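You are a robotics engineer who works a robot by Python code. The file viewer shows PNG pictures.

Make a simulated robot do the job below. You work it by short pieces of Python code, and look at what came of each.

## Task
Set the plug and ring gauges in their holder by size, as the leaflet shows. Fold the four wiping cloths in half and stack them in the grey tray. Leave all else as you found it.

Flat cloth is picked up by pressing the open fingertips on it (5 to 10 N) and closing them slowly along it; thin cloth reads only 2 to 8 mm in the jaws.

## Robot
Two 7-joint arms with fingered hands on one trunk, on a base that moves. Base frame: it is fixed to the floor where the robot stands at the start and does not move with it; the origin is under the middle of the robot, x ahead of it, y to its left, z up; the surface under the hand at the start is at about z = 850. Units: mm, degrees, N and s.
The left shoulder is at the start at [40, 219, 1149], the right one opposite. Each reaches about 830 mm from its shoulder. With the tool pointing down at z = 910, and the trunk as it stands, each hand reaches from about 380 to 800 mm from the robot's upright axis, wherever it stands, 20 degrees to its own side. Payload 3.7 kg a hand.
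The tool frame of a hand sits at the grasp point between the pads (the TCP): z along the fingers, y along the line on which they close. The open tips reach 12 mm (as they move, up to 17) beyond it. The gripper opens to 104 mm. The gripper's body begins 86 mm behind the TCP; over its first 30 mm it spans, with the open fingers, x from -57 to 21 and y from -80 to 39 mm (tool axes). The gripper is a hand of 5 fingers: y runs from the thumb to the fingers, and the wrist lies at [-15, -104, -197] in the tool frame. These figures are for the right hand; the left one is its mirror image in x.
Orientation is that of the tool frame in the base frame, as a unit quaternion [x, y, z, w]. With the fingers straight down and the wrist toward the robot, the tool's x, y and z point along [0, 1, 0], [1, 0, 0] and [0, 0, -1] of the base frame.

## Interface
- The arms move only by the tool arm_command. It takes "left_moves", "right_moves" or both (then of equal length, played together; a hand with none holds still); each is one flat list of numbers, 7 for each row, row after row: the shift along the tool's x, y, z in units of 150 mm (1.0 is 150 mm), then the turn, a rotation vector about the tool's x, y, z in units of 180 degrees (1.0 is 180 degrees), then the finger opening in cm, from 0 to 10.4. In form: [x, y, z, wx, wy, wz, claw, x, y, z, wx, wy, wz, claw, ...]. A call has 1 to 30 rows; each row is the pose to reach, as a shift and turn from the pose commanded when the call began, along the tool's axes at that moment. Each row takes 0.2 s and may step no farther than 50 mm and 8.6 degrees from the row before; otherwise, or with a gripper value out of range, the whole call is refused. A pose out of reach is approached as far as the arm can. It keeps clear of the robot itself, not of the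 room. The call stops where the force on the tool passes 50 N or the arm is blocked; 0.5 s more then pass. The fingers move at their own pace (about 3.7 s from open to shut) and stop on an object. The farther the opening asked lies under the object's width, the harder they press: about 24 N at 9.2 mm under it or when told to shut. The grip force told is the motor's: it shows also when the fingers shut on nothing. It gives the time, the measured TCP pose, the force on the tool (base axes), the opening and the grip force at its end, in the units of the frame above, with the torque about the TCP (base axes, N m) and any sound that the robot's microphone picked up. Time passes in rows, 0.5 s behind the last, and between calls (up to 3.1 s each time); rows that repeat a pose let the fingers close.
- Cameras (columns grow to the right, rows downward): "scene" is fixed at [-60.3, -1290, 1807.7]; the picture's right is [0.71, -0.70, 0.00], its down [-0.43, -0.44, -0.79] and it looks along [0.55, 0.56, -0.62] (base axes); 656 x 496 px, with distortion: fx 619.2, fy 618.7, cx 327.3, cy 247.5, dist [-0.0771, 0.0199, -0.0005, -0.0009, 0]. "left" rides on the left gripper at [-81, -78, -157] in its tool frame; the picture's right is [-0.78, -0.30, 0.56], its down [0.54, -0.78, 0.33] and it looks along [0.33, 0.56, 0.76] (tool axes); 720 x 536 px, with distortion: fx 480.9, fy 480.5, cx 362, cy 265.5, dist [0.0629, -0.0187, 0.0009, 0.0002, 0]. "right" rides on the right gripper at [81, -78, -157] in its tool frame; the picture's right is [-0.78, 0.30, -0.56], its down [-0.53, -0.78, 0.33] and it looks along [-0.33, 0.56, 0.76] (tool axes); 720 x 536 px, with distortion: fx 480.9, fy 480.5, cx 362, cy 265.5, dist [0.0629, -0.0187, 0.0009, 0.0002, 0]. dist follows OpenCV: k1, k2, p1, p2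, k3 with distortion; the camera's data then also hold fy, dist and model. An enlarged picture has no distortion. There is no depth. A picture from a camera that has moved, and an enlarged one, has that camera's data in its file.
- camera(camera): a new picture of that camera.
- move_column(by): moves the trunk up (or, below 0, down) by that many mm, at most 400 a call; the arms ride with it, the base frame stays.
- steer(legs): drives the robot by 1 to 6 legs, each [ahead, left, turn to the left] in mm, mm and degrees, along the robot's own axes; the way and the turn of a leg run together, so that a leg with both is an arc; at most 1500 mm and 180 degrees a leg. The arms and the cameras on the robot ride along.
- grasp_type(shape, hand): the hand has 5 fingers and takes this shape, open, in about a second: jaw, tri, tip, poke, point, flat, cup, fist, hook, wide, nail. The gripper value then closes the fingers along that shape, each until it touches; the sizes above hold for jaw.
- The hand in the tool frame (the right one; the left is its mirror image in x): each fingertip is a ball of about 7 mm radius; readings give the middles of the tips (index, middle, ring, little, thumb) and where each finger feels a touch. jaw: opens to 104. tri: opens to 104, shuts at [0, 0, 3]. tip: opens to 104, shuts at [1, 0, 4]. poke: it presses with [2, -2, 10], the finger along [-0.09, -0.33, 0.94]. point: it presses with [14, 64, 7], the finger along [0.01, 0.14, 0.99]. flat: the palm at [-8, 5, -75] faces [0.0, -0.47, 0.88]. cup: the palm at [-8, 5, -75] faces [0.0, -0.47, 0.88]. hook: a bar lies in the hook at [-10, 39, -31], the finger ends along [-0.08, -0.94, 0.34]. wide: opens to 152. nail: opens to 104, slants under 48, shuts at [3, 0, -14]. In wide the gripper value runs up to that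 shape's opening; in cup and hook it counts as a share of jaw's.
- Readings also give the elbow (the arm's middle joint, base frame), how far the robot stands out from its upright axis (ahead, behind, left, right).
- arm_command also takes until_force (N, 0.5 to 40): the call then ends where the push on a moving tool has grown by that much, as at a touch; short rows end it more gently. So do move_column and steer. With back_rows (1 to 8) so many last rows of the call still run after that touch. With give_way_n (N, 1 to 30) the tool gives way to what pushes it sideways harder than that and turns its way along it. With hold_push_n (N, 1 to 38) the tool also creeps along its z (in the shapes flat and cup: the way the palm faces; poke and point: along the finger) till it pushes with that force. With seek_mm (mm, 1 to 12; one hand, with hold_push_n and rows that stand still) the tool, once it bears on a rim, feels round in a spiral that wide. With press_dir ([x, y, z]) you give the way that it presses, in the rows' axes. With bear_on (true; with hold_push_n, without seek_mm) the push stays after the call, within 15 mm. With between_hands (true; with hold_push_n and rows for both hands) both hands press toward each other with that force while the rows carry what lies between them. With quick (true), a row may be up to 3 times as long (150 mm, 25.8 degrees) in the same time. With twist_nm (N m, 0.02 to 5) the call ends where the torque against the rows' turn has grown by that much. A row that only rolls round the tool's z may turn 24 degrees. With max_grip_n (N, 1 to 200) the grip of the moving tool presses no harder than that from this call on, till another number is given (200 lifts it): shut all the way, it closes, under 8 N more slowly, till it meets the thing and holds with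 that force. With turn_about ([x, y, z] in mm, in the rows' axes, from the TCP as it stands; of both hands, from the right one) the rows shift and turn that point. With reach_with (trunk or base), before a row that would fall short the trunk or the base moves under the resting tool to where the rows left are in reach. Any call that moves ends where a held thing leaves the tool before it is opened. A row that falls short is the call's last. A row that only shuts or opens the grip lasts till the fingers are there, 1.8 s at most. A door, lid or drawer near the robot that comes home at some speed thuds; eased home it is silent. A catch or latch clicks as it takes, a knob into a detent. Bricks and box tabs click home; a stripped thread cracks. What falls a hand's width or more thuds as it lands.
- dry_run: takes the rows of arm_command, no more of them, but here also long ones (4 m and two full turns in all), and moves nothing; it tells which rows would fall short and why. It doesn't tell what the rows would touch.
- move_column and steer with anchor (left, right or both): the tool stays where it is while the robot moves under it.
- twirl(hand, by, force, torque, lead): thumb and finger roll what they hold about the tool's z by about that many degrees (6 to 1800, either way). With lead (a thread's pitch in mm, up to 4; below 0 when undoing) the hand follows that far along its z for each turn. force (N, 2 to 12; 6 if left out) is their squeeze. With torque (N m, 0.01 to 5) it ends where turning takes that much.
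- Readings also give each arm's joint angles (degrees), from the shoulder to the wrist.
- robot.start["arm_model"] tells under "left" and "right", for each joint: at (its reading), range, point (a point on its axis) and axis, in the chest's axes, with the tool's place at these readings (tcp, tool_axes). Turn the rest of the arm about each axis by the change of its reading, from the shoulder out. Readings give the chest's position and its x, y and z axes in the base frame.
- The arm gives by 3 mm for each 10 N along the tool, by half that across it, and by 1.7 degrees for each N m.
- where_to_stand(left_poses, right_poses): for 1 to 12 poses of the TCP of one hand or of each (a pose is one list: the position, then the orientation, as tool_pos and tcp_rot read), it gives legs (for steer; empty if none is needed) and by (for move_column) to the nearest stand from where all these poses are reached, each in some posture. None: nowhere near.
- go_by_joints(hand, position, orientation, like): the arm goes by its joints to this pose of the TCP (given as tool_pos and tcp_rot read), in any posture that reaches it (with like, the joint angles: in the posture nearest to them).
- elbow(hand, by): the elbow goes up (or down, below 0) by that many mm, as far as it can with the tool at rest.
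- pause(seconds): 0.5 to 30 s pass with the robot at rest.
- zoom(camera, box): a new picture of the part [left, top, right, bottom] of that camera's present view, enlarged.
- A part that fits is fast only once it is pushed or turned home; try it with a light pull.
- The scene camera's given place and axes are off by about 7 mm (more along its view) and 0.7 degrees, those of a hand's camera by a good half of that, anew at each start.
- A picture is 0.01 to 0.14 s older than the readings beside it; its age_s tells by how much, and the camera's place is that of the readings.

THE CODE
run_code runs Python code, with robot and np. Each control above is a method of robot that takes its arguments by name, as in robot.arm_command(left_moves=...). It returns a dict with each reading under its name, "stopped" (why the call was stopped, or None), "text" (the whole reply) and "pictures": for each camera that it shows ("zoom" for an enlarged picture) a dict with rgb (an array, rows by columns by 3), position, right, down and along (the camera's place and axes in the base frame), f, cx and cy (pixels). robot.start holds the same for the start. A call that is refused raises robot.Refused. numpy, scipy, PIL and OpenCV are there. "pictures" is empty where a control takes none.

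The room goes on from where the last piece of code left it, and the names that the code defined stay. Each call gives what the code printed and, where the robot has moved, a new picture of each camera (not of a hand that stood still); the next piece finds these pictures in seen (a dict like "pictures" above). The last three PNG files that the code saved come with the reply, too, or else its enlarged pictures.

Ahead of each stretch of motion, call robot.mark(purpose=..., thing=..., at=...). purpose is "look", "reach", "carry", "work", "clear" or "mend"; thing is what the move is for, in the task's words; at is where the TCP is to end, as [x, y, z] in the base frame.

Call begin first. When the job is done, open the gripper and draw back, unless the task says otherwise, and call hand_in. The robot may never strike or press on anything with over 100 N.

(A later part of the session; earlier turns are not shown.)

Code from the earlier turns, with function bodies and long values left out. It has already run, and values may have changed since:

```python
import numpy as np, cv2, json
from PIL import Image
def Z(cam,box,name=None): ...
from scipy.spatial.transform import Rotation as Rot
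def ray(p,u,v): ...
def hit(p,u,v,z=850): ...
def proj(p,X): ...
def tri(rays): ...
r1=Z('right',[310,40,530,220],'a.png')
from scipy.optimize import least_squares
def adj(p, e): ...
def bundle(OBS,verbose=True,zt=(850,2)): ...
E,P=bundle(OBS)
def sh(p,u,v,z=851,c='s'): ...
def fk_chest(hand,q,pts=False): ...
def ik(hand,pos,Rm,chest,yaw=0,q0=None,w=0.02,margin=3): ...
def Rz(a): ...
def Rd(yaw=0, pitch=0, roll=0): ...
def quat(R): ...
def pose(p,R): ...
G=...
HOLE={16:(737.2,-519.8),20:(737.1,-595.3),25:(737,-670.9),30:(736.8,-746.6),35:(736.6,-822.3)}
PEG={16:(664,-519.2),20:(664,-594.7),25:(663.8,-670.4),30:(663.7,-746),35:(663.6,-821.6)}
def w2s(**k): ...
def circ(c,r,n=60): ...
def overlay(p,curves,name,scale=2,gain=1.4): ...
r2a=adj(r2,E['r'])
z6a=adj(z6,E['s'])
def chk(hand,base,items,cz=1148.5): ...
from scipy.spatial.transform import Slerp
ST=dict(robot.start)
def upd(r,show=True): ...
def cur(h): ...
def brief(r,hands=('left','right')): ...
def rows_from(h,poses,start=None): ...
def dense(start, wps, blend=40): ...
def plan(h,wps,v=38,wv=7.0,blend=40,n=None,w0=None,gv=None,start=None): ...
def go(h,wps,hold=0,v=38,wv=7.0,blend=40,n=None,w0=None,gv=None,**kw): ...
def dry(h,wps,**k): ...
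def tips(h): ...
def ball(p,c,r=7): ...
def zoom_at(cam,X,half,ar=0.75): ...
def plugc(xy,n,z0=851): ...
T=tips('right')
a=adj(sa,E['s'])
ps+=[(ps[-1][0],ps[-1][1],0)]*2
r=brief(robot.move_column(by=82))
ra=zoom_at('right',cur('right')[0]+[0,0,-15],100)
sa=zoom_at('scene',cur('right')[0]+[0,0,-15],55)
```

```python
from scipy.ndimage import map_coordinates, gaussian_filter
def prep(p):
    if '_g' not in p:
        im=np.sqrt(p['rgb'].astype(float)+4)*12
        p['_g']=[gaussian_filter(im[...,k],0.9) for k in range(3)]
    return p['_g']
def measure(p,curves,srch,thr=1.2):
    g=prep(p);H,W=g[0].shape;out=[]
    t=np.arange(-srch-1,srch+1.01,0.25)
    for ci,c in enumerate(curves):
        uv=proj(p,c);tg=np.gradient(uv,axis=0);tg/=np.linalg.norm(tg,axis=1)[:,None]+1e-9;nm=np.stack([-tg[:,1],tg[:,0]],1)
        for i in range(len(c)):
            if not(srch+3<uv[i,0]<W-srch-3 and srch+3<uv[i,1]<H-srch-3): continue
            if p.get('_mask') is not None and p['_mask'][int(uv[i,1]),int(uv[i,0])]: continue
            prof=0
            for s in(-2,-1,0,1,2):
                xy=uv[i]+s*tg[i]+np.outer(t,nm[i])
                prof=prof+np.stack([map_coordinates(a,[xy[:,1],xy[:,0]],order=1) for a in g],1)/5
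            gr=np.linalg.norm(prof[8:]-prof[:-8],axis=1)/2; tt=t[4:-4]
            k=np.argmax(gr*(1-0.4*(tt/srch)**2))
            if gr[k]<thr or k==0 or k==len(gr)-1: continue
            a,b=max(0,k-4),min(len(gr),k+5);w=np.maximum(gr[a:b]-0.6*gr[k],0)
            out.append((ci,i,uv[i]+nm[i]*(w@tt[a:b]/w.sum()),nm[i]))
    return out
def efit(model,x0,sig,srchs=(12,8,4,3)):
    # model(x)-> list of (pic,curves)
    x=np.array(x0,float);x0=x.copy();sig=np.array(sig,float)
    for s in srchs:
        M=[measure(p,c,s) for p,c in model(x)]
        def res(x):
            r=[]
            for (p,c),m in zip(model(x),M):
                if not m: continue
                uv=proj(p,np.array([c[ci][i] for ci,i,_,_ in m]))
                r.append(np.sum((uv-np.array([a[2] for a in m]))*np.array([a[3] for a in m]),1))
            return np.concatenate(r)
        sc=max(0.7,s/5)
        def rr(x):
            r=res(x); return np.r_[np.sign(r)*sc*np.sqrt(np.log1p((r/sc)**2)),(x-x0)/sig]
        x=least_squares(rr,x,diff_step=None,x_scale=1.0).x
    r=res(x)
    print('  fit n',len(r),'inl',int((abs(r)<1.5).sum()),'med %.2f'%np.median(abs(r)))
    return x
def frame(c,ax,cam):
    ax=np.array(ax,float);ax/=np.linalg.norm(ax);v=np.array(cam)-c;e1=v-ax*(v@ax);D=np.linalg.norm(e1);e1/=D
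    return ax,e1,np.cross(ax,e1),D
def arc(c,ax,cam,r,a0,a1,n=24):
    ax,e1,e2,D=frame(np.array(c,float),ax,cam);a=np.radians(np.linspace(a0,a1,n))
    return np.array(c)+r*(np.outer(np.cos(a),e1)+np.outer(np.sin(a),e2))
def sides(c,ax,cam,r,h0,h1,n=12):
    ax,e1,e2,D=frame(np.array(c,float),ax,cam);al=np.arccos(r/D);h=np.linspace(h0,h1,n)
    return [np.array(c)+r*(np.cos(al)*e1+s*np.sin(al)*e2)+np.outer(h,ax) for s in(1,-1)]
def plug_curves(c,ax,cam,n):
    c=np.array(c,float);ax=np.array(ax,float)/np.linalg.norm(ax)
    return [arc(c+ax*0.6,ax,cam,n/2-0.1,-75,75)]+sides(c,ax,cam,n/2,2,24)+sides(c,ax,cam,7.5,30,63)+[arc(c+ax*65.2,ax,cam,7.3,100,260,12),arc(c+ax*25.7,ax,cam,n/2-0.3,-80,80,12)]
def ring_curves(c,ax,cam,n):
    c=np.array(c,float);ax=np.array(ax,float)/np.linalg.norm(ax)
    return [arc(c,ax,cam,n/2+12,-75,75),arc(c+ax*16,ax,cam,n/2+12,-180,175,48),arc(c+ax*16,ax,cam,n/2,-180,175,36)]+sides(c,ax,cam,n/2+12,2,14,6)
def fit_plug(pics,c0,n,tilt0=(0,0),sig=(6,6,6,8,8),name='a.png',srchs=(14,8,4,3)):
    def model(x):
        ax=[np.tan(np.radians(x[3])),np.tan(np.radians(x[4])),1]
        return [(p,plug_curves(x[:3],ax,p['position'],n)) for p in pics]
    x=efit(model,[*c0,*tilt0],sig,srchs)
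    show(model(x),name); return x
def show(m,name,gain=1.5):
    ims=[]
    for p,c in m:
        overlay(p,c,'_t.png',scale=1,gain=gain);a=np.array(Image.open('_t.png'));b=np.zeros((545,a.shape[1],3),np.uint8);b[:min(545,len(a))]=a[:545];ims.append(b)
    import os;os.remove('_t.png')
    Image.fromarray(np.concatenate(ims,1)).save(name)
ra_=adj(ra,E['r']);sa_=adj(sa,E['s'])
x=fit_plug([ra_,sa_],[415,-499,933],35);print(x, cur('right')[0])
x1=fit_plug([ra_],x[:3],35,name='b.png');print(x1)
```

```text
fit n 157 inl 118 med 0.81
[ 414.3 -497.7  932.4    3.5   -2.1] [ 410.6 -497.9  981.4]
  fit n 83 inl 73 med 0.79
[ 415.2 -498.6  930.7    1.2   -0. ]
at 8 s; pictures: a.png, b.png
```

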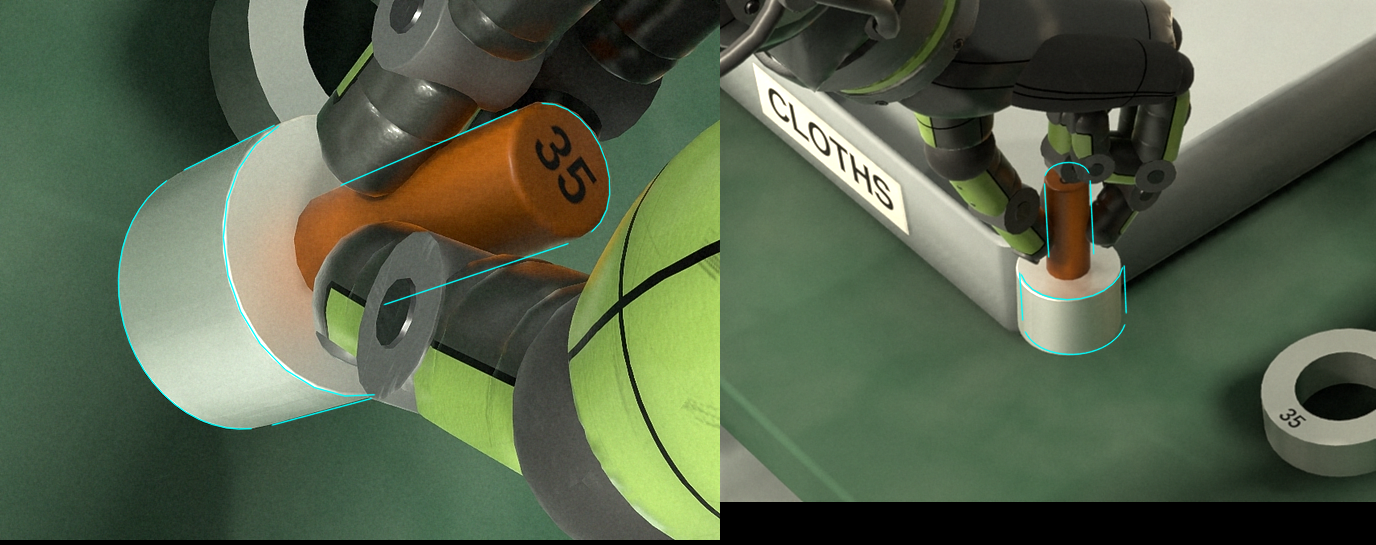

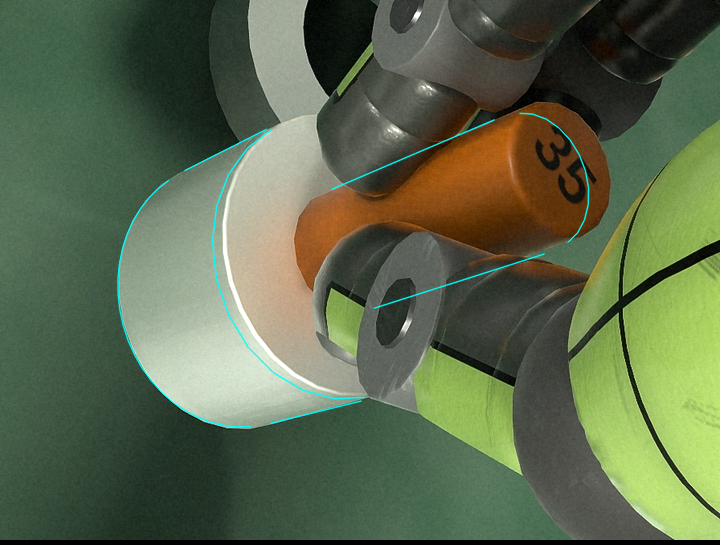

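```python
HH,HT,RH=26.,66.,7.5
def plug_curves(c,ax,cam,n,hh=None,ht=None,rh=None):
    hh=hh or HH;ht=ht or HT;rh=rh or RH
    c=np.array(c,float);ax=np.array(ax,float)/np.linalg.norm(ax)
    return [arc(c+ax*0.6,ax,cam,n/2-0.1,-75,75)]+sides(c,ax,cam,n/2,2,hh-2)+sides(c,ax,cam,rh,hh+4,ht-3)+[arc(c+ax*(ht-0.8),ax,cam,rh-0.2,100,260,12),arc(c+ax*hh,ax,cam,rh,-70,70,10)]
zp30=adj(Z('scene',[340,372,420,432]),E['s']);zp25=adj(Z('scene',[250,330,330,390]),E['s'])
for p,n,k in[(r2a,35,'p35'),(z6a,20,'p20'),(zp30,30,'p30'),(zp25,25,'p25')]:
    def model(x): return [(p,plug_curves([x[0],x[1],851],[0,0,1],p['position'],n*x[5],x[2],x[3],x[4]))]
    x=efit(model,[*G[k],26,66,7.5,1],[3,3,3,3,1,.05]);print(k,np.round(x,2).tolist())
    if k=='p35':show(model(x),'a.png')
# holder model from the scene camera
zh1=adj(Z('scene',[295,250,400,330]),E['s']);zh2=adj(Z('scene',[365,295,470,375]),E['s'])
UP=[0,0,1.]
def holder_pts(x):
    # x: cx,cy,yaw,pitch spacing,dx hole-peg
    u=Rz(x[2])@np.array([1.,0,0]);v=Rz(x[2])@np.array([0,1.,0]);c=np.array([x[0],x[1],0])
    return {n:c+v*x[3]*(2-i) for i,n in enumerate((16,20,25,30,35))},{n:c+v*x[3]*(2-i)-u*x[4] for i,n in enumerate((16,20,25,30,35))}
def hole_curve(xy,cam,n,cl=1.0,z=883): return [arc([xy[0],xy[1],z],UP,cam,n/2+cl/2,-180,175,40)]
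def peg_curve(xy,cam,n,cl=1.5,z0=863,zt=883): return [arc([xy[0],xy[1],z0],UP,cam,n/2-cl/2,-80,80,16),arc([xy[0],xy[1],zt],UP,cam,n/2-cl/2-2,120,240,12)]+sides([xy[0],xy[1],z0],UP,cam,n/2-cl/2,2,15,6)
r1a=adj(r1,E['r'])
for p,ns in[(zh1,(16,20,25)),(zh2,(25,30,35)),(r1a,(16,20,25))]:
    for n in ns:
        x=efit(lambda x:[(p,hole_curve(x[:2],p['position'],n,x[2]))],[*HOLE[n],1],[3,3,2],(8,4,3));print('hole',n,np.round(x,2).tolist())
        if p is r1a and n==25: continue
        x=efit(lambda x:[(p,peg_curve(x[:2],p['position'],n,x[2],x[3]))],[*PEG[n],1.5,863],[3,3,2,2],(8,4,3));print('peg',n,np.round(x,2).tolist())
```

```text
fit n 94 inl 94 med 0.15
p35 [415.57, -498.9, 25.66, 65.79, 7.35, 0.99]
  fit n 94 inl 94 med 0.14
p20 [897.06, -907.39, 25.67, 65.87, 7.33, 1.0]
  fit n 94 inl 94 med 0.25
p30 [516.16, -835.76, 25.71, 65.82, 7.41, 1.0]
  fit n 94 inl 94 med 0.23
p25 [463.51, -640.57, 25.72, 66.07, 7.37, 1.0]
  fit n 40 inl 40 med 0.10
hole 16 [737.8, -519.29, 0.93]
  fit n 40 inl 40 med 0.06
peg 16 [664.99, -518.12, 1.73, 862.06]
  fit n 40 inl 40 med 0.13
hole 20 [737.24, -595.33, 0.92]
  fit n 40 inl 40 med 0.08
peg 20 [664.47, -594.23, 1.75, 862.02]
  fit n 40 inl 40 med 0.14
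hole 25 [736.69, -671.28, 0.87]
  fit n 40 inl 40 med 0.08
peg 25 [664.03, -670.24, 1.86, 861.88]
  fit n 40 inl 40 med 0.17
hole 25 [736.91, -671.26, 0.88]
  fit n 18 inl 18 med 0.13
peg 25 [664.08, -670.12, 1.63, 861.96]
  fit n 40 inl 40 med 0.16
hole 30 [736.34, -747.2, 0.82]
  fit n 40 inl 40 med 0.16
peg 30 [663.74, -746.12, 2.06, 861.66]
  fit n 40 inl 40 med 0.21
hole 35 [735.83, -823.05, 0.76]
  fit n 40 inl 40 med 0.11
peg 35 [663.22, -822.19, 1.9, 861.9]
  fit n 40 inl 40 med 0.05
hole 16 [737.65, -520.02, 1.04]
  fit n 40 inl 40 med 0.03
peg 16 [665.45, -519.84, 1.54, 862.19]
  fit n 40 inl 40 med 0.06
hole 20 [737.02, -595.38, 0.97]
  fit n 40 inl 40 med 0.05
peg 20 [664.84, -595.47, 1.65, 862.11]
  fit n 40 inl 40 med 0.08
hole 25 [736.37, -670.73, 0.88]
at 8 s; pictures: a.png
```

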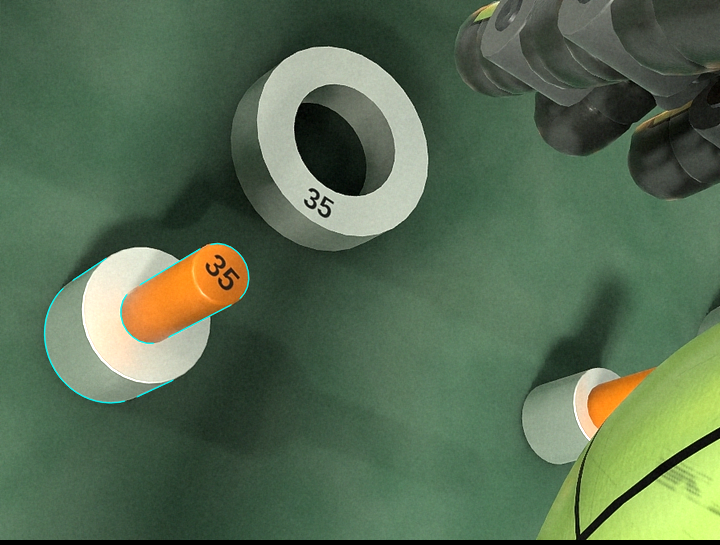

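```python
HH,HT,RH=25.7,65.85,7.37
HOLE={16:(737.8,-519.3),20:(737.3,-595.3),25:(736.8,-671.25),30:(736.3,-747.2),35:(735.8,-823.1)}
PEG={16:(665.0,-518.2),20:(664.5,-594.2),25:(664.05,-670.2),30:(663.65,-746.15),35:(663.2,-822.15)}
G.update(p20=(897.06,-907.4),p30=(516.2,-835.8),p25=(463.5,-640.6))
r=brief(robot.steer(legs=[[60,-480,0]]))
print(r['robot x, y, heading'],r['chest position'],r['chest axes'],r.get('right_touch'))
```

```text
t 12.3 stopped: None []
  left [ 563.4 -539.4 1163.3] ypr [ 0.1 -0.1  0.2] F [-0.2, 0.0, 0.3] w 103.6 g 0.1 elb [417.0, -253.9, 1249.9] q [  92.    5.  -68.   91.   54. -106.   73.]
  right [ 470.2 -982.3  982.2] ypr [ 0.2 -0.2  0.2] F [0.1, -0.1, -1.7] w 4.5 g 19.9 elb [98.0, -969.9, 1057.0] q [ -6.  55.  30. 107.  61. -80.  -2.]
[58.0, -485.6, -0.1] [62.6, -487.7, 1230.1] [[1.0, 0.0002, -0.0023], [-0.0002, 1.0, 0.0028], [0.0023, -0.0028, 1.0]] [[5.7, 3.9, 3.4], [-8.5, 8.0, 3.5], None, None, [3.6, 0.0, 2.0]]
at 12 s; pictures: scene, right, left
```

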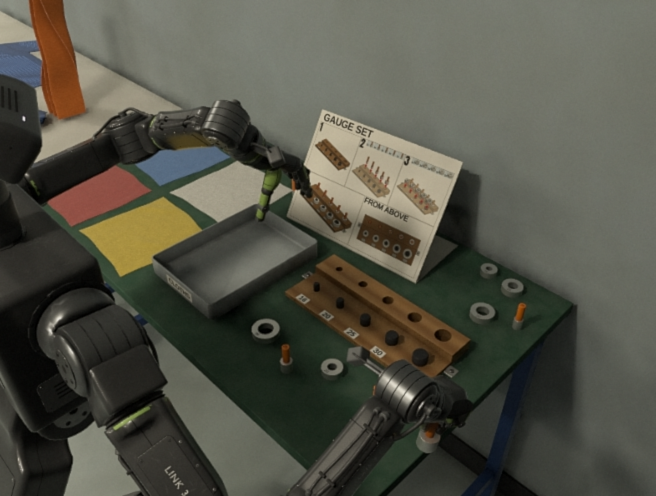

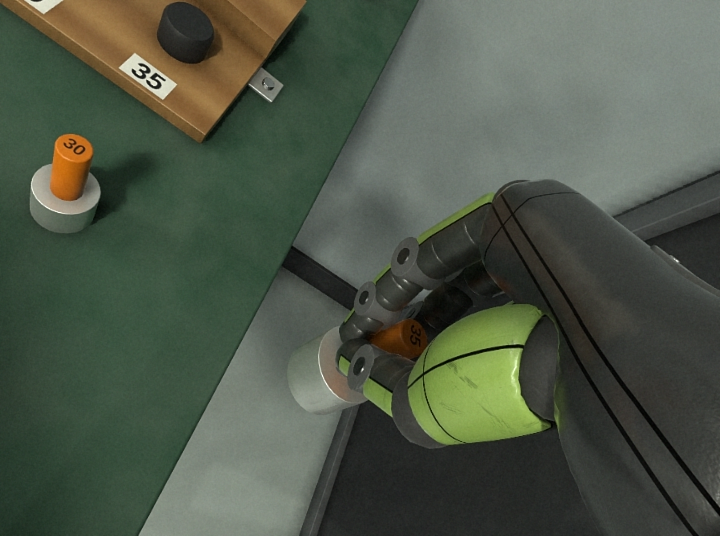

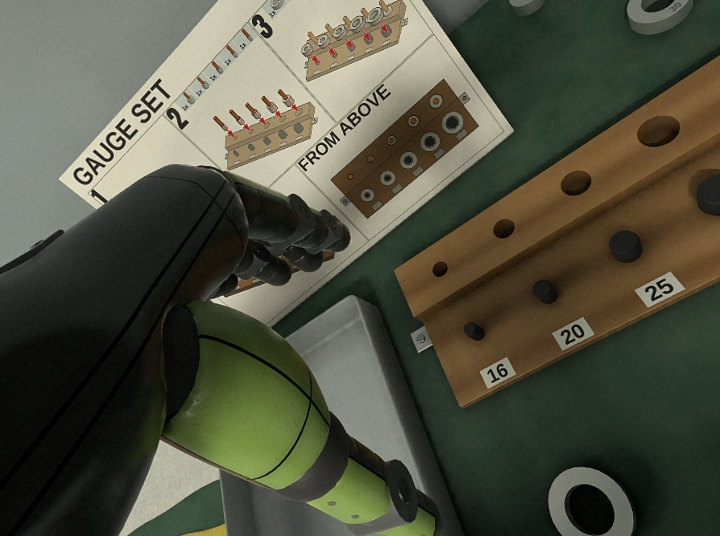

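```python
print(ST['right_fingertips'],ST['right_touch'])
ra=zoom_at('right',cur('right')[0]+[0,0,-15],100);sa=zoom_at('scene',cur('right')[0]+[0,0,-15],55)
r=robot.camera(camera='right');print(r['text'])
```

```text
[[8.7, 5.7, 3.4], [-12.5, 10.0, 4.6], [-25.1, -4.7, -65.7], [-36.8, -4.9, -70.1], [6.3, -3.9, 1.7]] [[5.7, 3.9, 3.4], [-8.5, 8.0, 3.5], None, None, [3.6, 0.0, 2.0]]
taken
at 12 s; pictures: 051_zoom.png, 053_zoom.png
```

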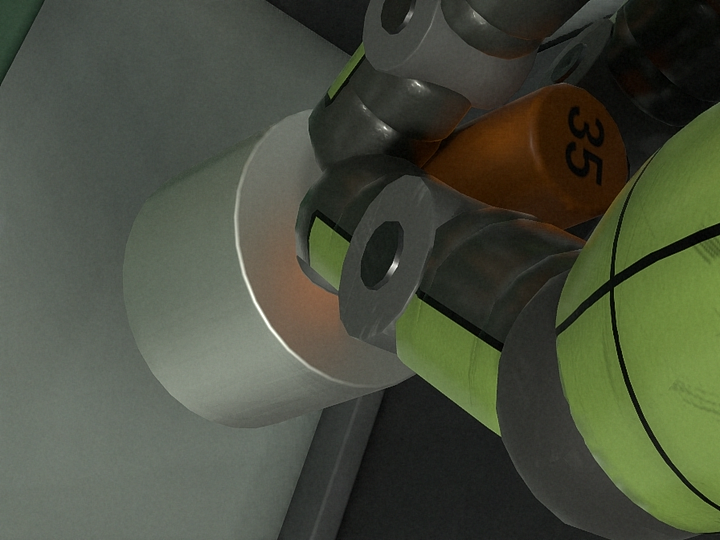

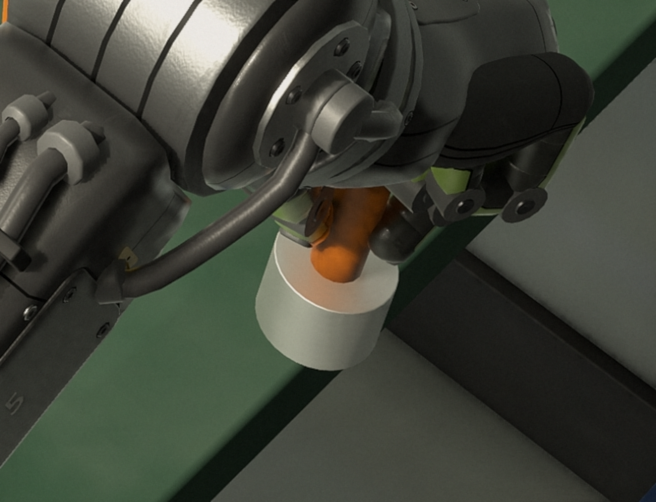

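```python
def shifted(p,d):
    q=dict(p);q['position']=np.array(p['position'])+np.array(d);return q
def axv(a,b): 
    v=np.array([np.tan(np.radians(a)),np.tan(np.radians(b)),1]);return v/np.linalg.norm(v)
def pc_hand(c,ax,cam,n):
    c=np.array(c,float)
    return [arc(c+ax*0.6,ax,cam,n/2-0.1,-75,75)]+sides(c,ax,cam,n/2,2,HH-2)+sides(c,ax,cam,RH,HT-16,HT-3,6)+[arc(c+ax*(HT-0.8),ax,cam,RH-0.2,100,260,12),arc(c+ax*(HH-0.3),ax,cam,n/2-0.35,-80,80,12)]
def pc_scene(c,ax,cam,n):
    c=np.array(c,float)
    return [arc(c+ax*0.6,ax,cam,n/2-0.1,-75,75)]+sides(c,ax,cam,n/2,2,HH-2)+[arc(c+ax*HH,ax,cam,RH,-70,70,10),arc(c+ax*(HH-0.3),ax,cam,n/2-0.35,-80,80,12)]
def multi(model,x0,sig,starts,srchs=(20,12,6,3)):
    best=None
    import io,contextlib
    for d in starts:
        with contextlib.redirect_stdout(io.StringIO()):
            x=efit(model,np.array(x0)+d,sig,srchs)
        sc=0
        for p,c in model(x):
            for ci,i,e,nm in measure(p,c,3):
                sc+=np.exp(-((proj(p,c[ci][i])[0]-e)@nm)**2/1.0)
        if best is None or sc>best[0]: best=(sc,x)
    print('score %.0f'%best[0]); return best[1]
ra_=adj(ra,E['r']);sa_=adj(sa,E['s']);prep(ra_);prep(sa_)
def model(x):
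    ax=axv(x[3],x[4]);s=shifted(sa_,x[5:8])
    return [(ra_,pc_hand(x[:3],ax,ra_['position'],35)),(s,pc_scene(x[:3],ax,s['position'],35))]
p0=cur('right')[0]
x=multi(model,[*(p0+[3,0,-49]),7,-4,0,0,0],[5,5,4,8,8,3,3,3],[np.zeros(8),[0,0,0,3,-3,0,0,0],[-2,0,0,3,3,0,0,0]])
show(model(x),'a.png');print(x,x[:3]-p0)
```

```text
score 119
[ 474.  -982.4  933.1    7.4   -4.2    1.7   -1.3    0.7] [  3.8  -0.1 -49.1]
at 12 s; pictures: a.png
```

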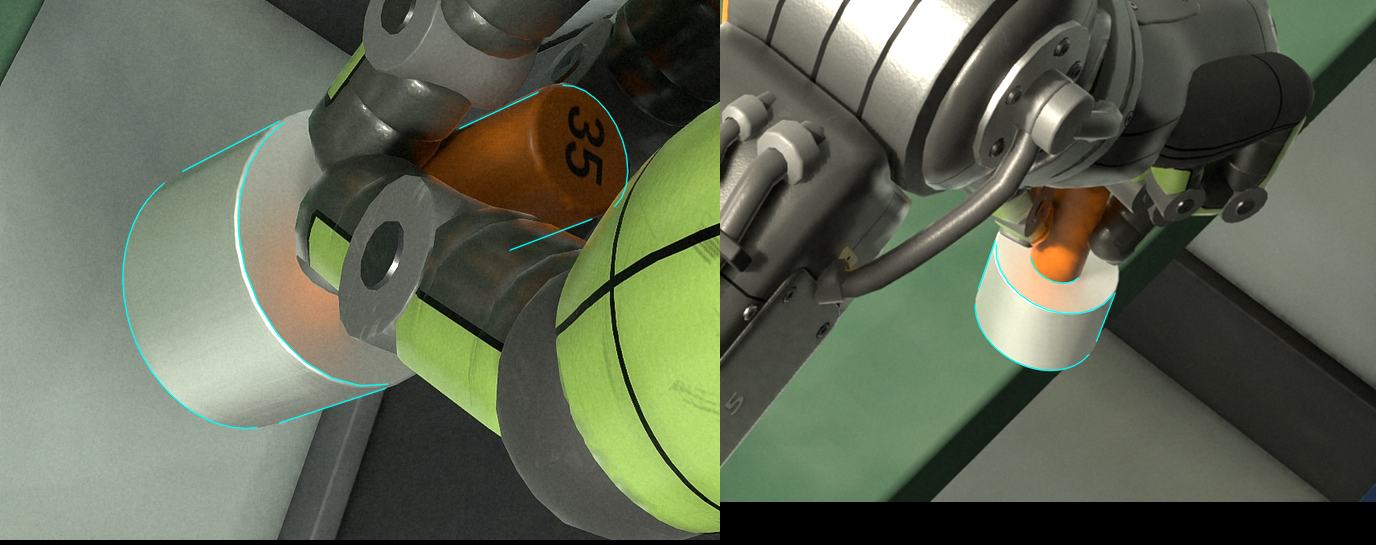

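```python
def go2(wl,wr,hold=0,v=38,wv=7.0,blend=40,n=None,wl0=None,wr0=None,gv=None,**kw):
    N=n or max(len(plan('left',wl,v,wv,blend,w0=wl0,gv=gv)),len(plan('right',wr,v,wv,blend,w0=wr0,gv=gv)))
    a=plan('left',wl,v,wv,blend,N,wl0,gv);b=plan('right',wr,v,wv,blend,N,wr0,gv)
    a+=[a[-1]]*hold;b+=[b[-1]]*hold
    return brief(robot.arm_command(left_moves=rows_from('left',a),right_moves=rows_from('right',b),**kw))
HELD={}
def set_held(h,c,ax):
    p,R=cur(h);HELD[h]=(R.T@(np.array(c)-p),R.T@np.array(ax))
def held_now(h):
    p,R=cur(h);return p+R@HELD[h][0],R@HELD[h][1]
def upright(h,c,R=None):
    R=cur(h)[1] if R is None else R
    a=R@HELD[h][1];k=np.cross(a,[0,0,1.]);s=np.linalg.norm(k)
    R2=(Rot.from_rotvec(k/s*np.arcsin(s)).as_matrix() if s>1e-9 else np.eye(3))@R
    return np.array(c,float)-R2@HELD[h][0],R2
set_held('right',x[:3],axv(x[3],x[4]))
pt,Rt=upright('right',[*HOLE[35],893]);print(pt)
robot.mark(purpose='carry',thing='plug gauge 35',at=pt.tolist())
r=go2([([600,-230,1130],Rd(0),104)],[(pt+[-15,-10,35],Rt,0),(pt,Rt,0)],v=28)
print(ST['right_fingertips'],ST.get('right_touch'))
ra=zoom_at('right',held_now('right')[0]+[0,0,15],130);sa=zoom_at('scene',held_now('right')[0],55)
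```

```text
[ 725.8 -819.4  941. ]
t 16.3 stopped: None []
  left [ 598.6 -229.1 1131. ] ypr [ 0.2  0.1 -0.1] F [-0.1, 0.0, 0.2] w 103.6 g 0.1 elb [300.1, -18.1, 1223.1] q [ 86.  54. -65. 104.  65. -86.  46.]
  right [ 725.5 -820.2  941.4] ypr [ 0.4 -7.7 -3.8] F [0.1, 0.0, -1.6] w 3.4 g 20.1 elb [311.0, -854.1, 1045.9] q [ 45.  30. -21.  72.  28. -65.   8.]
[[9.0, 4.9, 2.8], [-9.1, 13.0, 5.7], [-25.1, -4.7, -65.7], [-36.8, -4.9, -70.1], [6.3, -3.9, 1.7]] [[6.0, 3.8, 2.6], [-7.3, 10.3, 5.4], None, None, [3.4, -0.2, 2.1]]
at 16 s; pictures: scene, right, left, 057_zoom.png, 059_zoom.png
```

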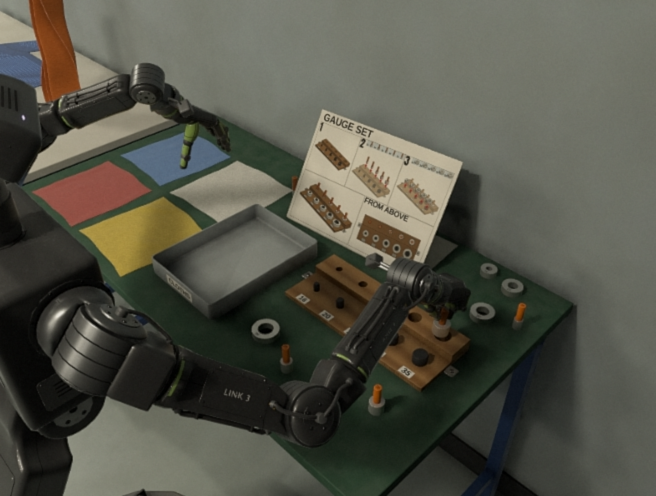

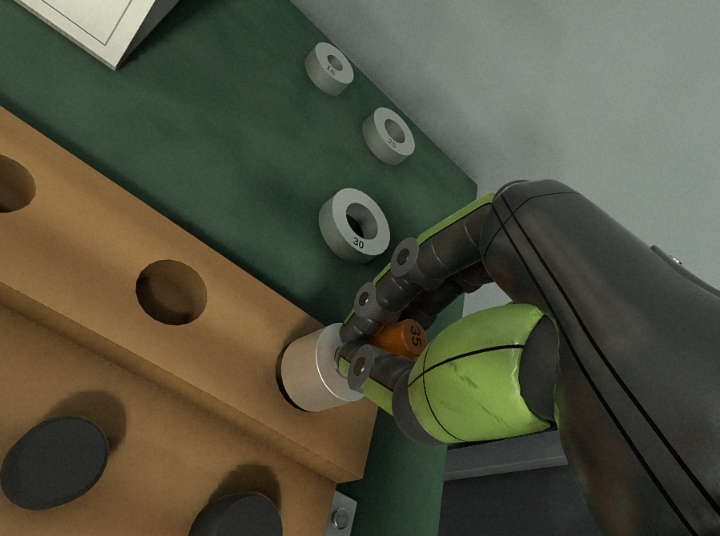

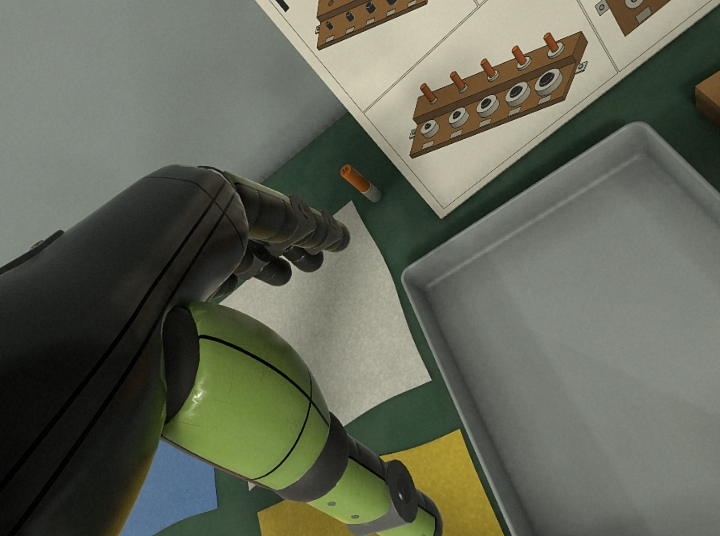

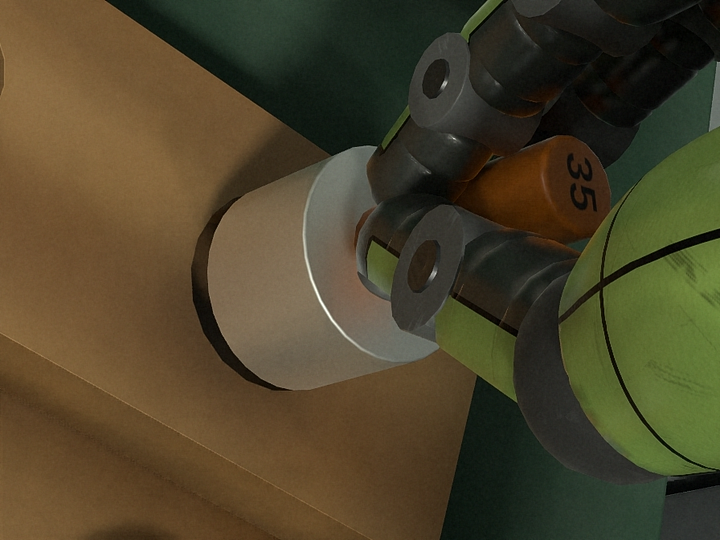

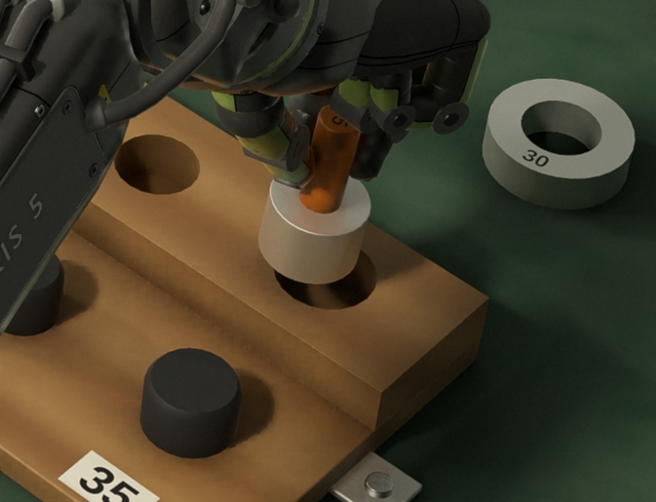

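```python
def wadj(p,e,pivot):
    # rigid world-frame correction of a camera: shift e[:3], small turn e[3:] about pivot
    R=Rot.from_rotvec(e[3:6],degrees=True).as_matrix();q=dict(p)
    q['position']=R@(np.array(p['position'])-pivot)+pivot+np.array(e[:3])
    for k in('right','down','along'): q[k]=R@np.array(p[k])
    return q
def line(a,b,n=20): return np.array(a,float)+np.outer(np.linspace(0,1,n),np.array(b,float)-np.array(a,float))
def register(pics,curvefun,pivot,name='b.png',srchs=(14,8,4,3)):
    for p in pics: prep(p)
    def model(x):
        out=[]
        for p,f in zip(pics,curvefun):
            q=wadj(p,x,pivot);out.append((q,f(q['position'])))
        return out
    e=efit(model,np.zeros(6),[4,4,4,.4,.4,.4],srchs);show(model(e),name);print('  reg',np.round(e,2).tolist());return e
def pegc(n,cam): return peg_curve(PEG[n],cam,n,1.8,862)
def holec(n,cam): return hole_curve(HOLE[n],cam,n,0.9)
def holearc(n,cam,a=60): return [arc([*HOLE[n],883],UP,cam,n/2+0.45,-a,a,20)]
rf=adj(robot.camera(camera='right')['pictures']['right'],E['r']);ra_=adj(ra,E['r']);sa_=adj(sa,E['s'])
piv=np.array([*HOLE[35],883.])
e=register([rf,ra_],[lambda c:holec(30,c)+holec(25,c)+pegc(30,c)+pegc(35,c),lambda c:holearc(35,c)],piv)
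rr_=wadj(ra_,e,piv);prep(rr_);prep(sa_)
c0,a0=held_now('right')
def model(x):
    ax=axv(x[3],x[4])
    return [(rr_,pc_hand(x[:3],ax,rr_['position'],35)),(sa_,pc_scene(x[:3],ax,sa_['position'],35))]
x=multi(model,[*(c0+e[:3]),0,0],[5,5,4,8,8],[np.zeros(5),[0,0,0,3,-3],[-2,0,0,3,3]])
show(model(x),'a.png');print(x,'offset from hole',x[:2]-HOLE[35],c0)
```

```text
fit n 126 inl 111 med 0.47
  reg [-5.1, 0.98, 2.21, -0.95, -0.68, -0.45]
score 109
[ 730.3 -818.4  895.6   -0.4   -3.2] offset from hole [-5.5  4.7] [ 735.7 -823.7  893.4]
at 16 s; pictures: b.png, a.png
```

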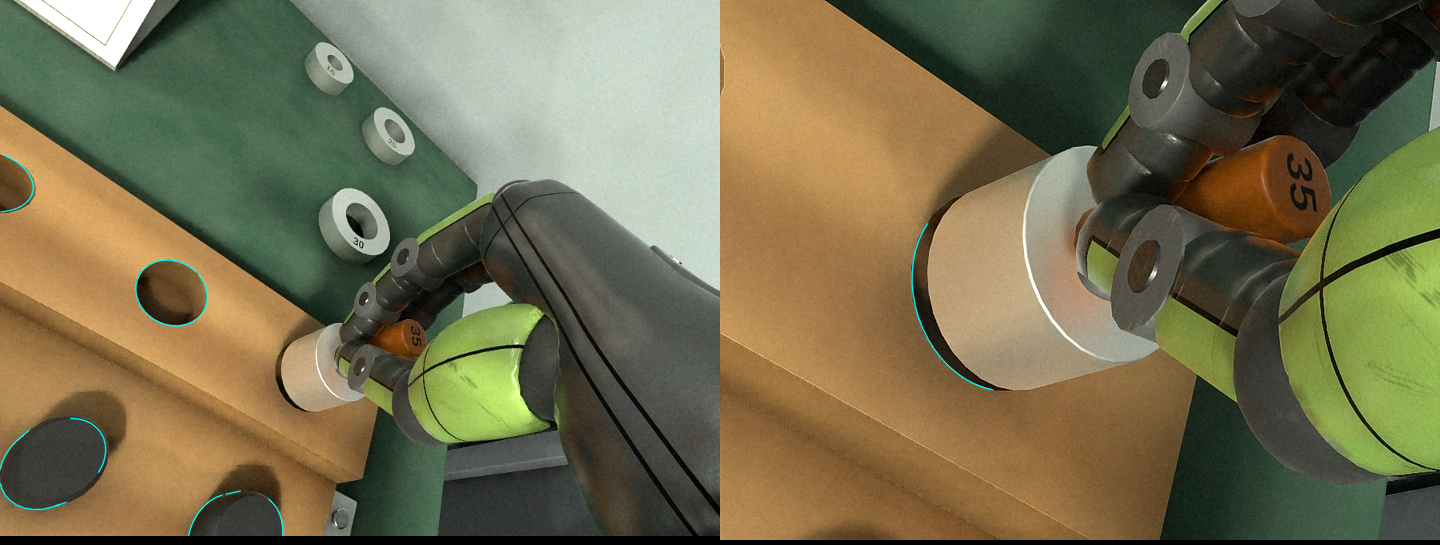

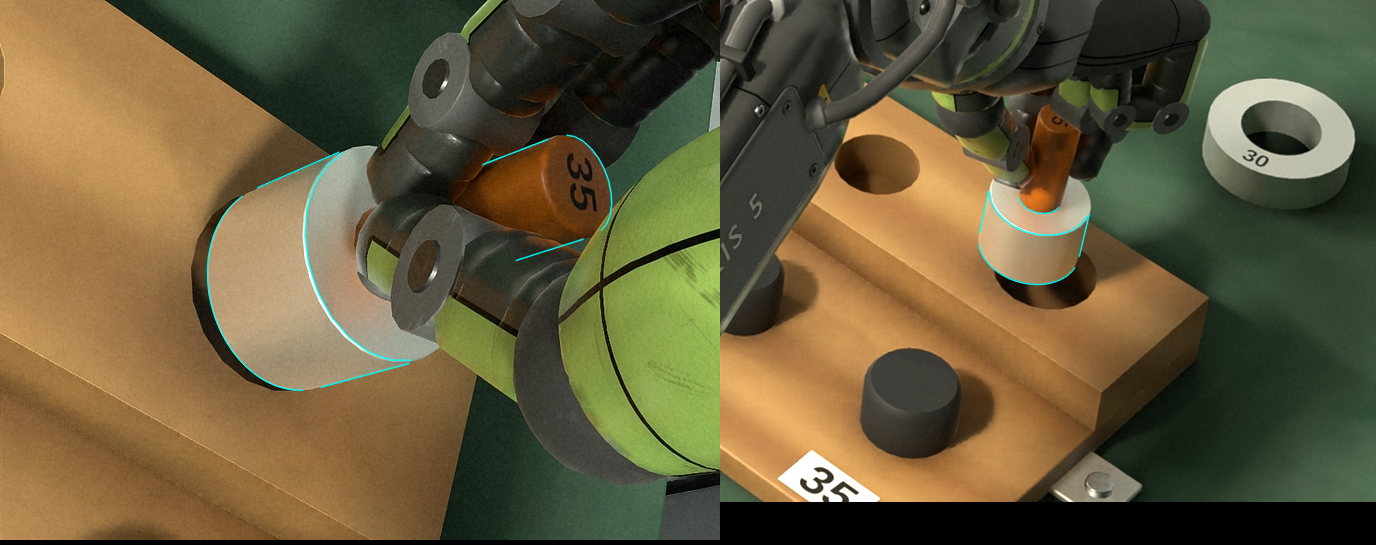

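```python
set_held('right',x[:3],axv(x[3],x[4]))
pt,Rt=upright('right',[*HOLE[35],885.5])
r=go('right',[(pt,Rt,0)],v=8,wv=2)
def meas_plug(h,n,regfun,arcs=True,use_scene=True,d0=(0,0,0),half=130):
    c0,a0=held_now(h);c0=c0+np.array(d0)
    rf=adj(robot.camera(camera=h)['pictures'][h],E[h[0]]);ra_=adj(zoom_at(h,c0+[0,0,15],half),E[h[0]]);sa_=adj(zoom_at('scene',c0,55),E['s'])
    piv=np.array([*HOLE[n],883.]);e0=REG.get(h,np.zeros(6))
    rf=wadj(rf,e0,piv);ra_=wadj(ra_,e0,piv)
    e=register([rf,ra_] if arcs else [rf],[regfun,lambda c:holearc(n,c)],piv)
    REG[h]=e0+e
    rr_=wadj(ra_,e,piv);prep(rr_);prep(sa_)
    def model(x):
        ax=axv(x[3],x[4])
        return [(rr_,pc_hand(x[:3],ax,rr_['position'],n))]+([(sa_,pc_scene(x[:3],ax,sa_['position'],n))] if use_scene else [])
    t0=np.degrees(np.arctan(a0[:2]/a0[2]))
    x=multi(model,[*(c0+e[:3]),*t0],[5,5,4,8,8],[np.zeros(5),[0,0,0,3,-3],[-2,0,0,3,3],[1,1,0,-3,0]])
    m=model(x)
    show(m if use_scene else m+[(sa_,pc_scene(x[:3],axv(x[3],x[4]),sa_['position'],n))],'a.png');print('plug',x,'offset',np.round(x[:2]-HOLE[n],2).tolist(),'expected',c0)
    set_held(h,x[:3],axv(x[3],x[4]));return x
REG={'right':e}
x=meas_plug('right',35,lambda c:holec(30,c)+holec(25,c)+pegc(30,c)+pegc(35,c),arcs=False)
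```

```text
t 17.3 stopped: None []
  right [ 730.9 -822.   931.4] ypr [ 0.9 -7.1 -7.2] F [0.0, 0.0, -2.3] w 2.5 g 20.0 elb [316.0, -848.0, 1047.1] q [ 46.  29. -23.  70.  25. -64.   8.]
  fit n 94 inl 75 med 0.39
  reg [-0.07, -0.01, -0.11, -0.24, -0.53, -0.07]
score 107
plug [ 735.7 -825.1  885.3   -1.3    3.8] offset [-0.14, -2.0] expected [ 735.2 -822.8  885.5]
at 17 s; pictures: scene, right, b.png, a.png
```

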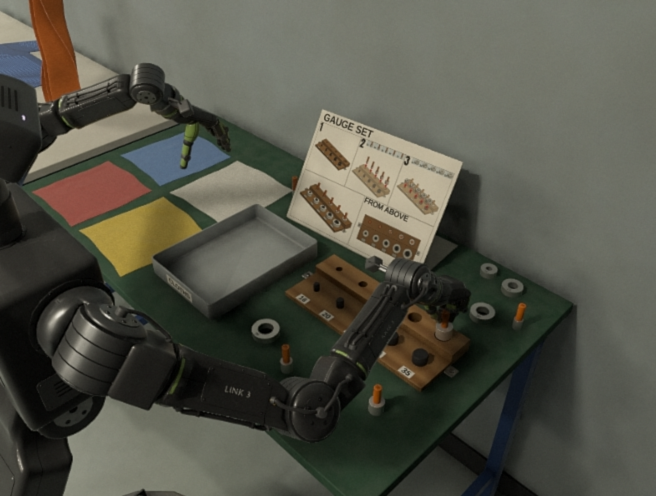

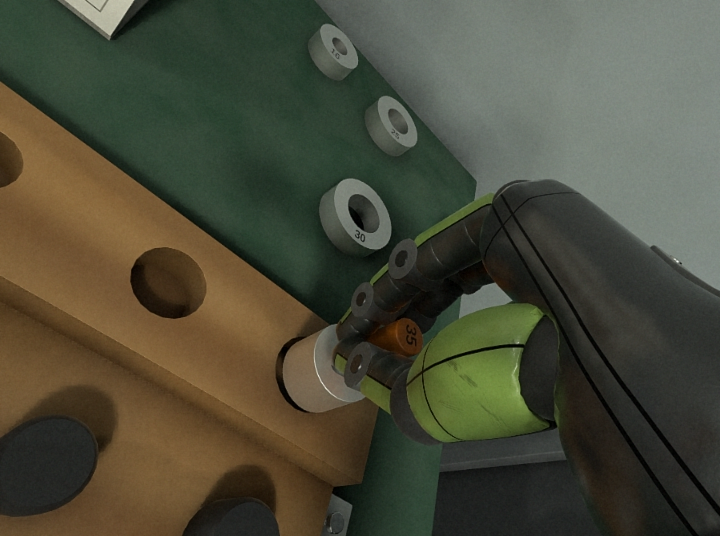

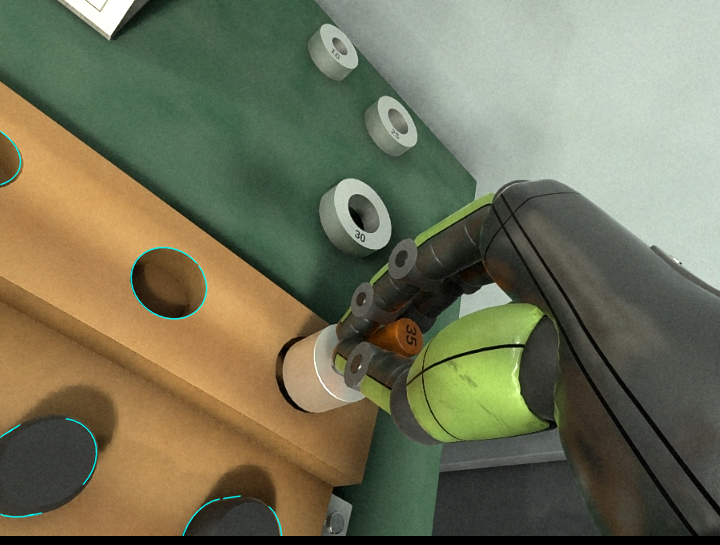

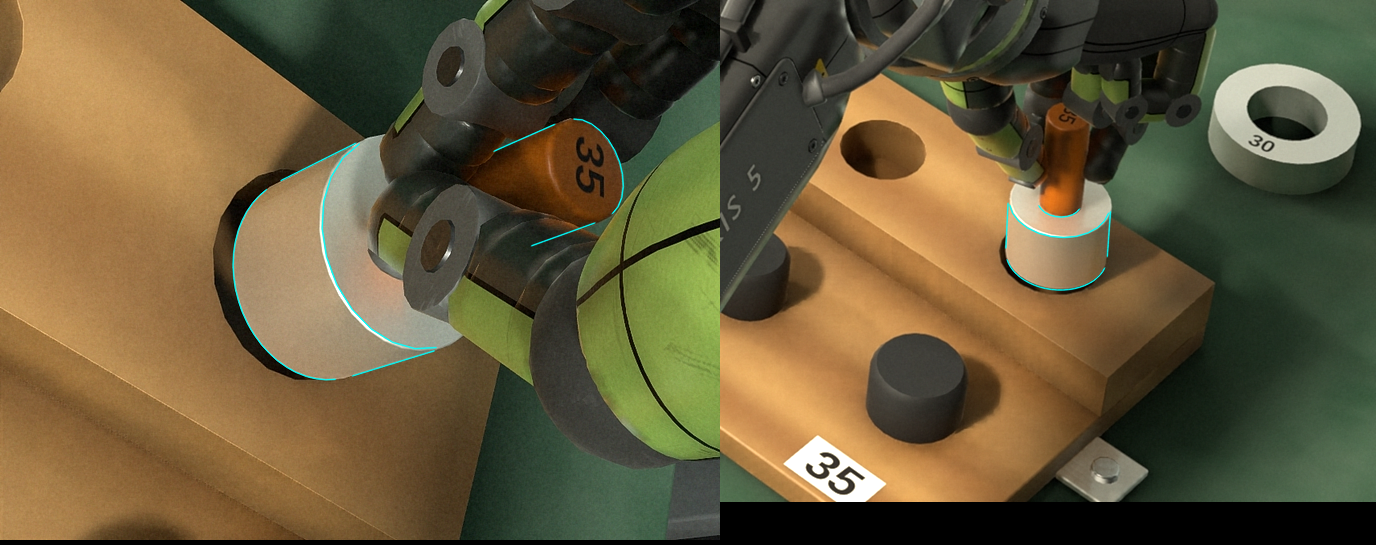

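```python
pt,Rt=upright('right',[*HOLE[35],884.5])
p0,R0_=cur('right')
Rm=Slerp([0,1],Rot.from_matrix([R0_,Rt]))(0.6).as_matrix()
pm=np.array([*HOLE[35],884.5])-Rm@HELD['right'][0]
ps=[((p0+pm)/2,Slerp([0,1],Rot.from_matrix([R0_,Rm]))(0.5).as_matrix(),0),(pm,Rm,0)]+[(pm+[0,0,-d],Rm,0) for d in(2,4.5,7.5,11,15,19,23,26)]
r=brief(robot.arm_command(right_moves=rows_from('right',ps),until_force=6),('right',))
print(held_now('right')[0],ST['right_fingertips'],ST.get('right_touch'))
sa=zoom_at('scene',[*HOLE[35],890],55)
```

```text
t 19.7 stopped: None []
  right [ 732.6 -822.4  908.6] ypr [ 0.6 -6.6 -5.2] F [-0.2, -0.8, 2.9] w 3.4 g 19.9 elb [315.1, -844.0, 1043.0] q [ 45.  28. -22.  66.  26. -60.   6.]
[ 737.  -823.9  862.4] [[8.5, 6.3, 2.9], [-10.6, 11.3, 5.3], [-25.1, -4.7, -65.7], [-36.8, -4.9, -70.1], [8.0, -4.7, 1.4]] [[6.4, 3.8, 3.8], [-7.2, 9.2, 3.0], None, None, [4.5, 0.5, 2.4]]
at 20 s; pictures: scene, right, 071_zoom.png
```

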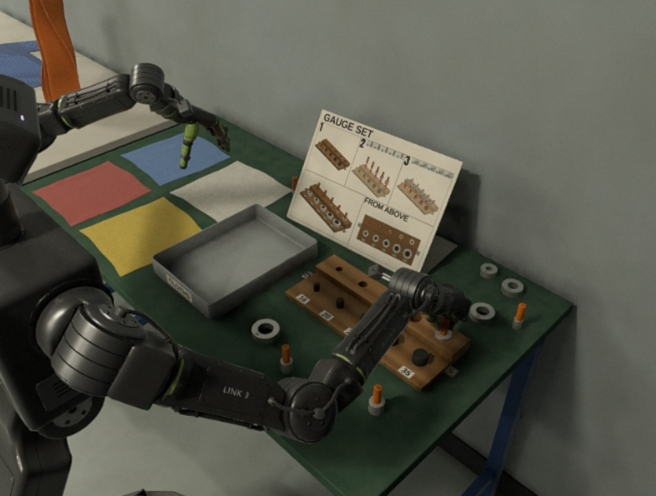

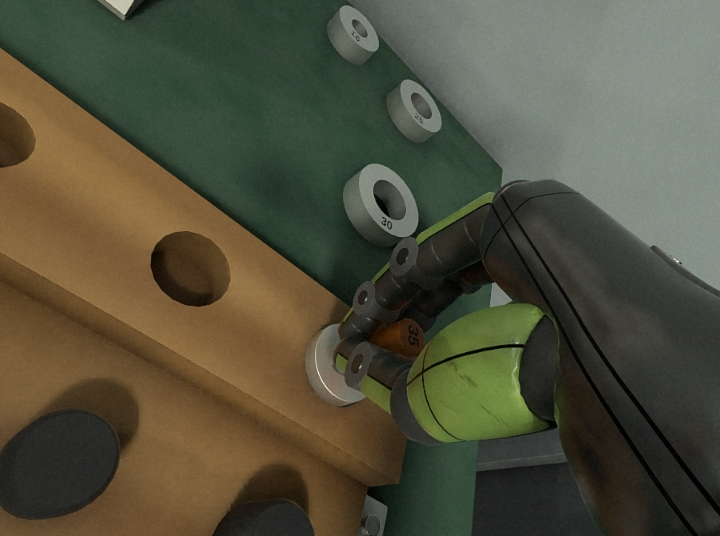

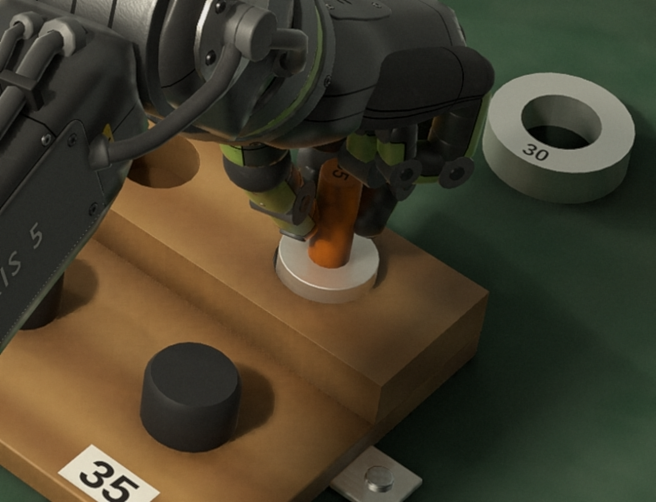

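```python
DT={'right':np.array([0.3,3.8,1.0])}
def leave_to(h,w_open,up,wps,purpose_thing,next_thing,v=38,**kw):
    p,R=cur(h)
    robot.mark(purpose='clear',thing=purpose_thing,at=(p+[0,0,up]).tolist())
    ps=[(p,R,w_open)]+plan(h,[(p+[0,0,up],R,w_open)],v=20)
    brief(robot.arm_command(**{h+'_moves':rows_from(h,ps)}),(h,))
    robot.mark(purpose='reach',thing=next_thing,at=[float(a) for a in wps[-1][0]])
    return go(h,wps,v=v,w0=w_open,**kw)
r=leave_to('right',34,42,[([690,-826,975],Rd(0),40),([530,-836,975],Rd(0),40),([511,-836,936],Rd(0),40)],'plug gauge 35','plug gauge 30')
def find_plug(h,xy,n,name='a.png',half=130):
    p=adj(zoom_at(h,[*xy,890],half),E[h[0]]);prep(p)
    def model(x): return [(p,plug_curves(x[:3],UP,p['position'],n)+[arc([x[0],x[1],x[2]+HH-.3],UP,p['position'],n/2-0.35,-80,80,12)])]
    x=multi(model,[*xy,851],[6,6,3],[np.zeros(3),[4,0,0],[-4,0,0],[0,4,0],[0,-4,0],[4,-4,0],[-4,4,0]])
    show(model(x),name);p0,R=cur(h);print('plug at',x,'in tool',R.T@(x-p0)-DT[h]);return x
x=find_plug('right',G['p30'],30)
```

```text
t 23.1 stopped: None []
  right [ 732.2 -822.1  947.3] ypr [ 0.5 -6.6 -5.2] F [0.4, -0.1, -0.1] w 35.8 g 0.2 elb [320.9, -849.1, 1053.9] q [ 48.  29. -22.  69.  27. -66.   7.]
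t 25.2 stopped: None []
  right [ 510.7 -836.7  936.6] ypr [0.  0.3 0.2] F [0.1, 0.3, 0.2] w 40.6 g 0.1 elb [149.1, -937.0, 1019.9] q [  8.  47.   0. 117.  41. -81.  20.]
score 85
plug at [ 520.4 -837.7  848.6] in tool [-1.6  6.4 87. ]
at 25 s; pictures: scene, right, a.png
```

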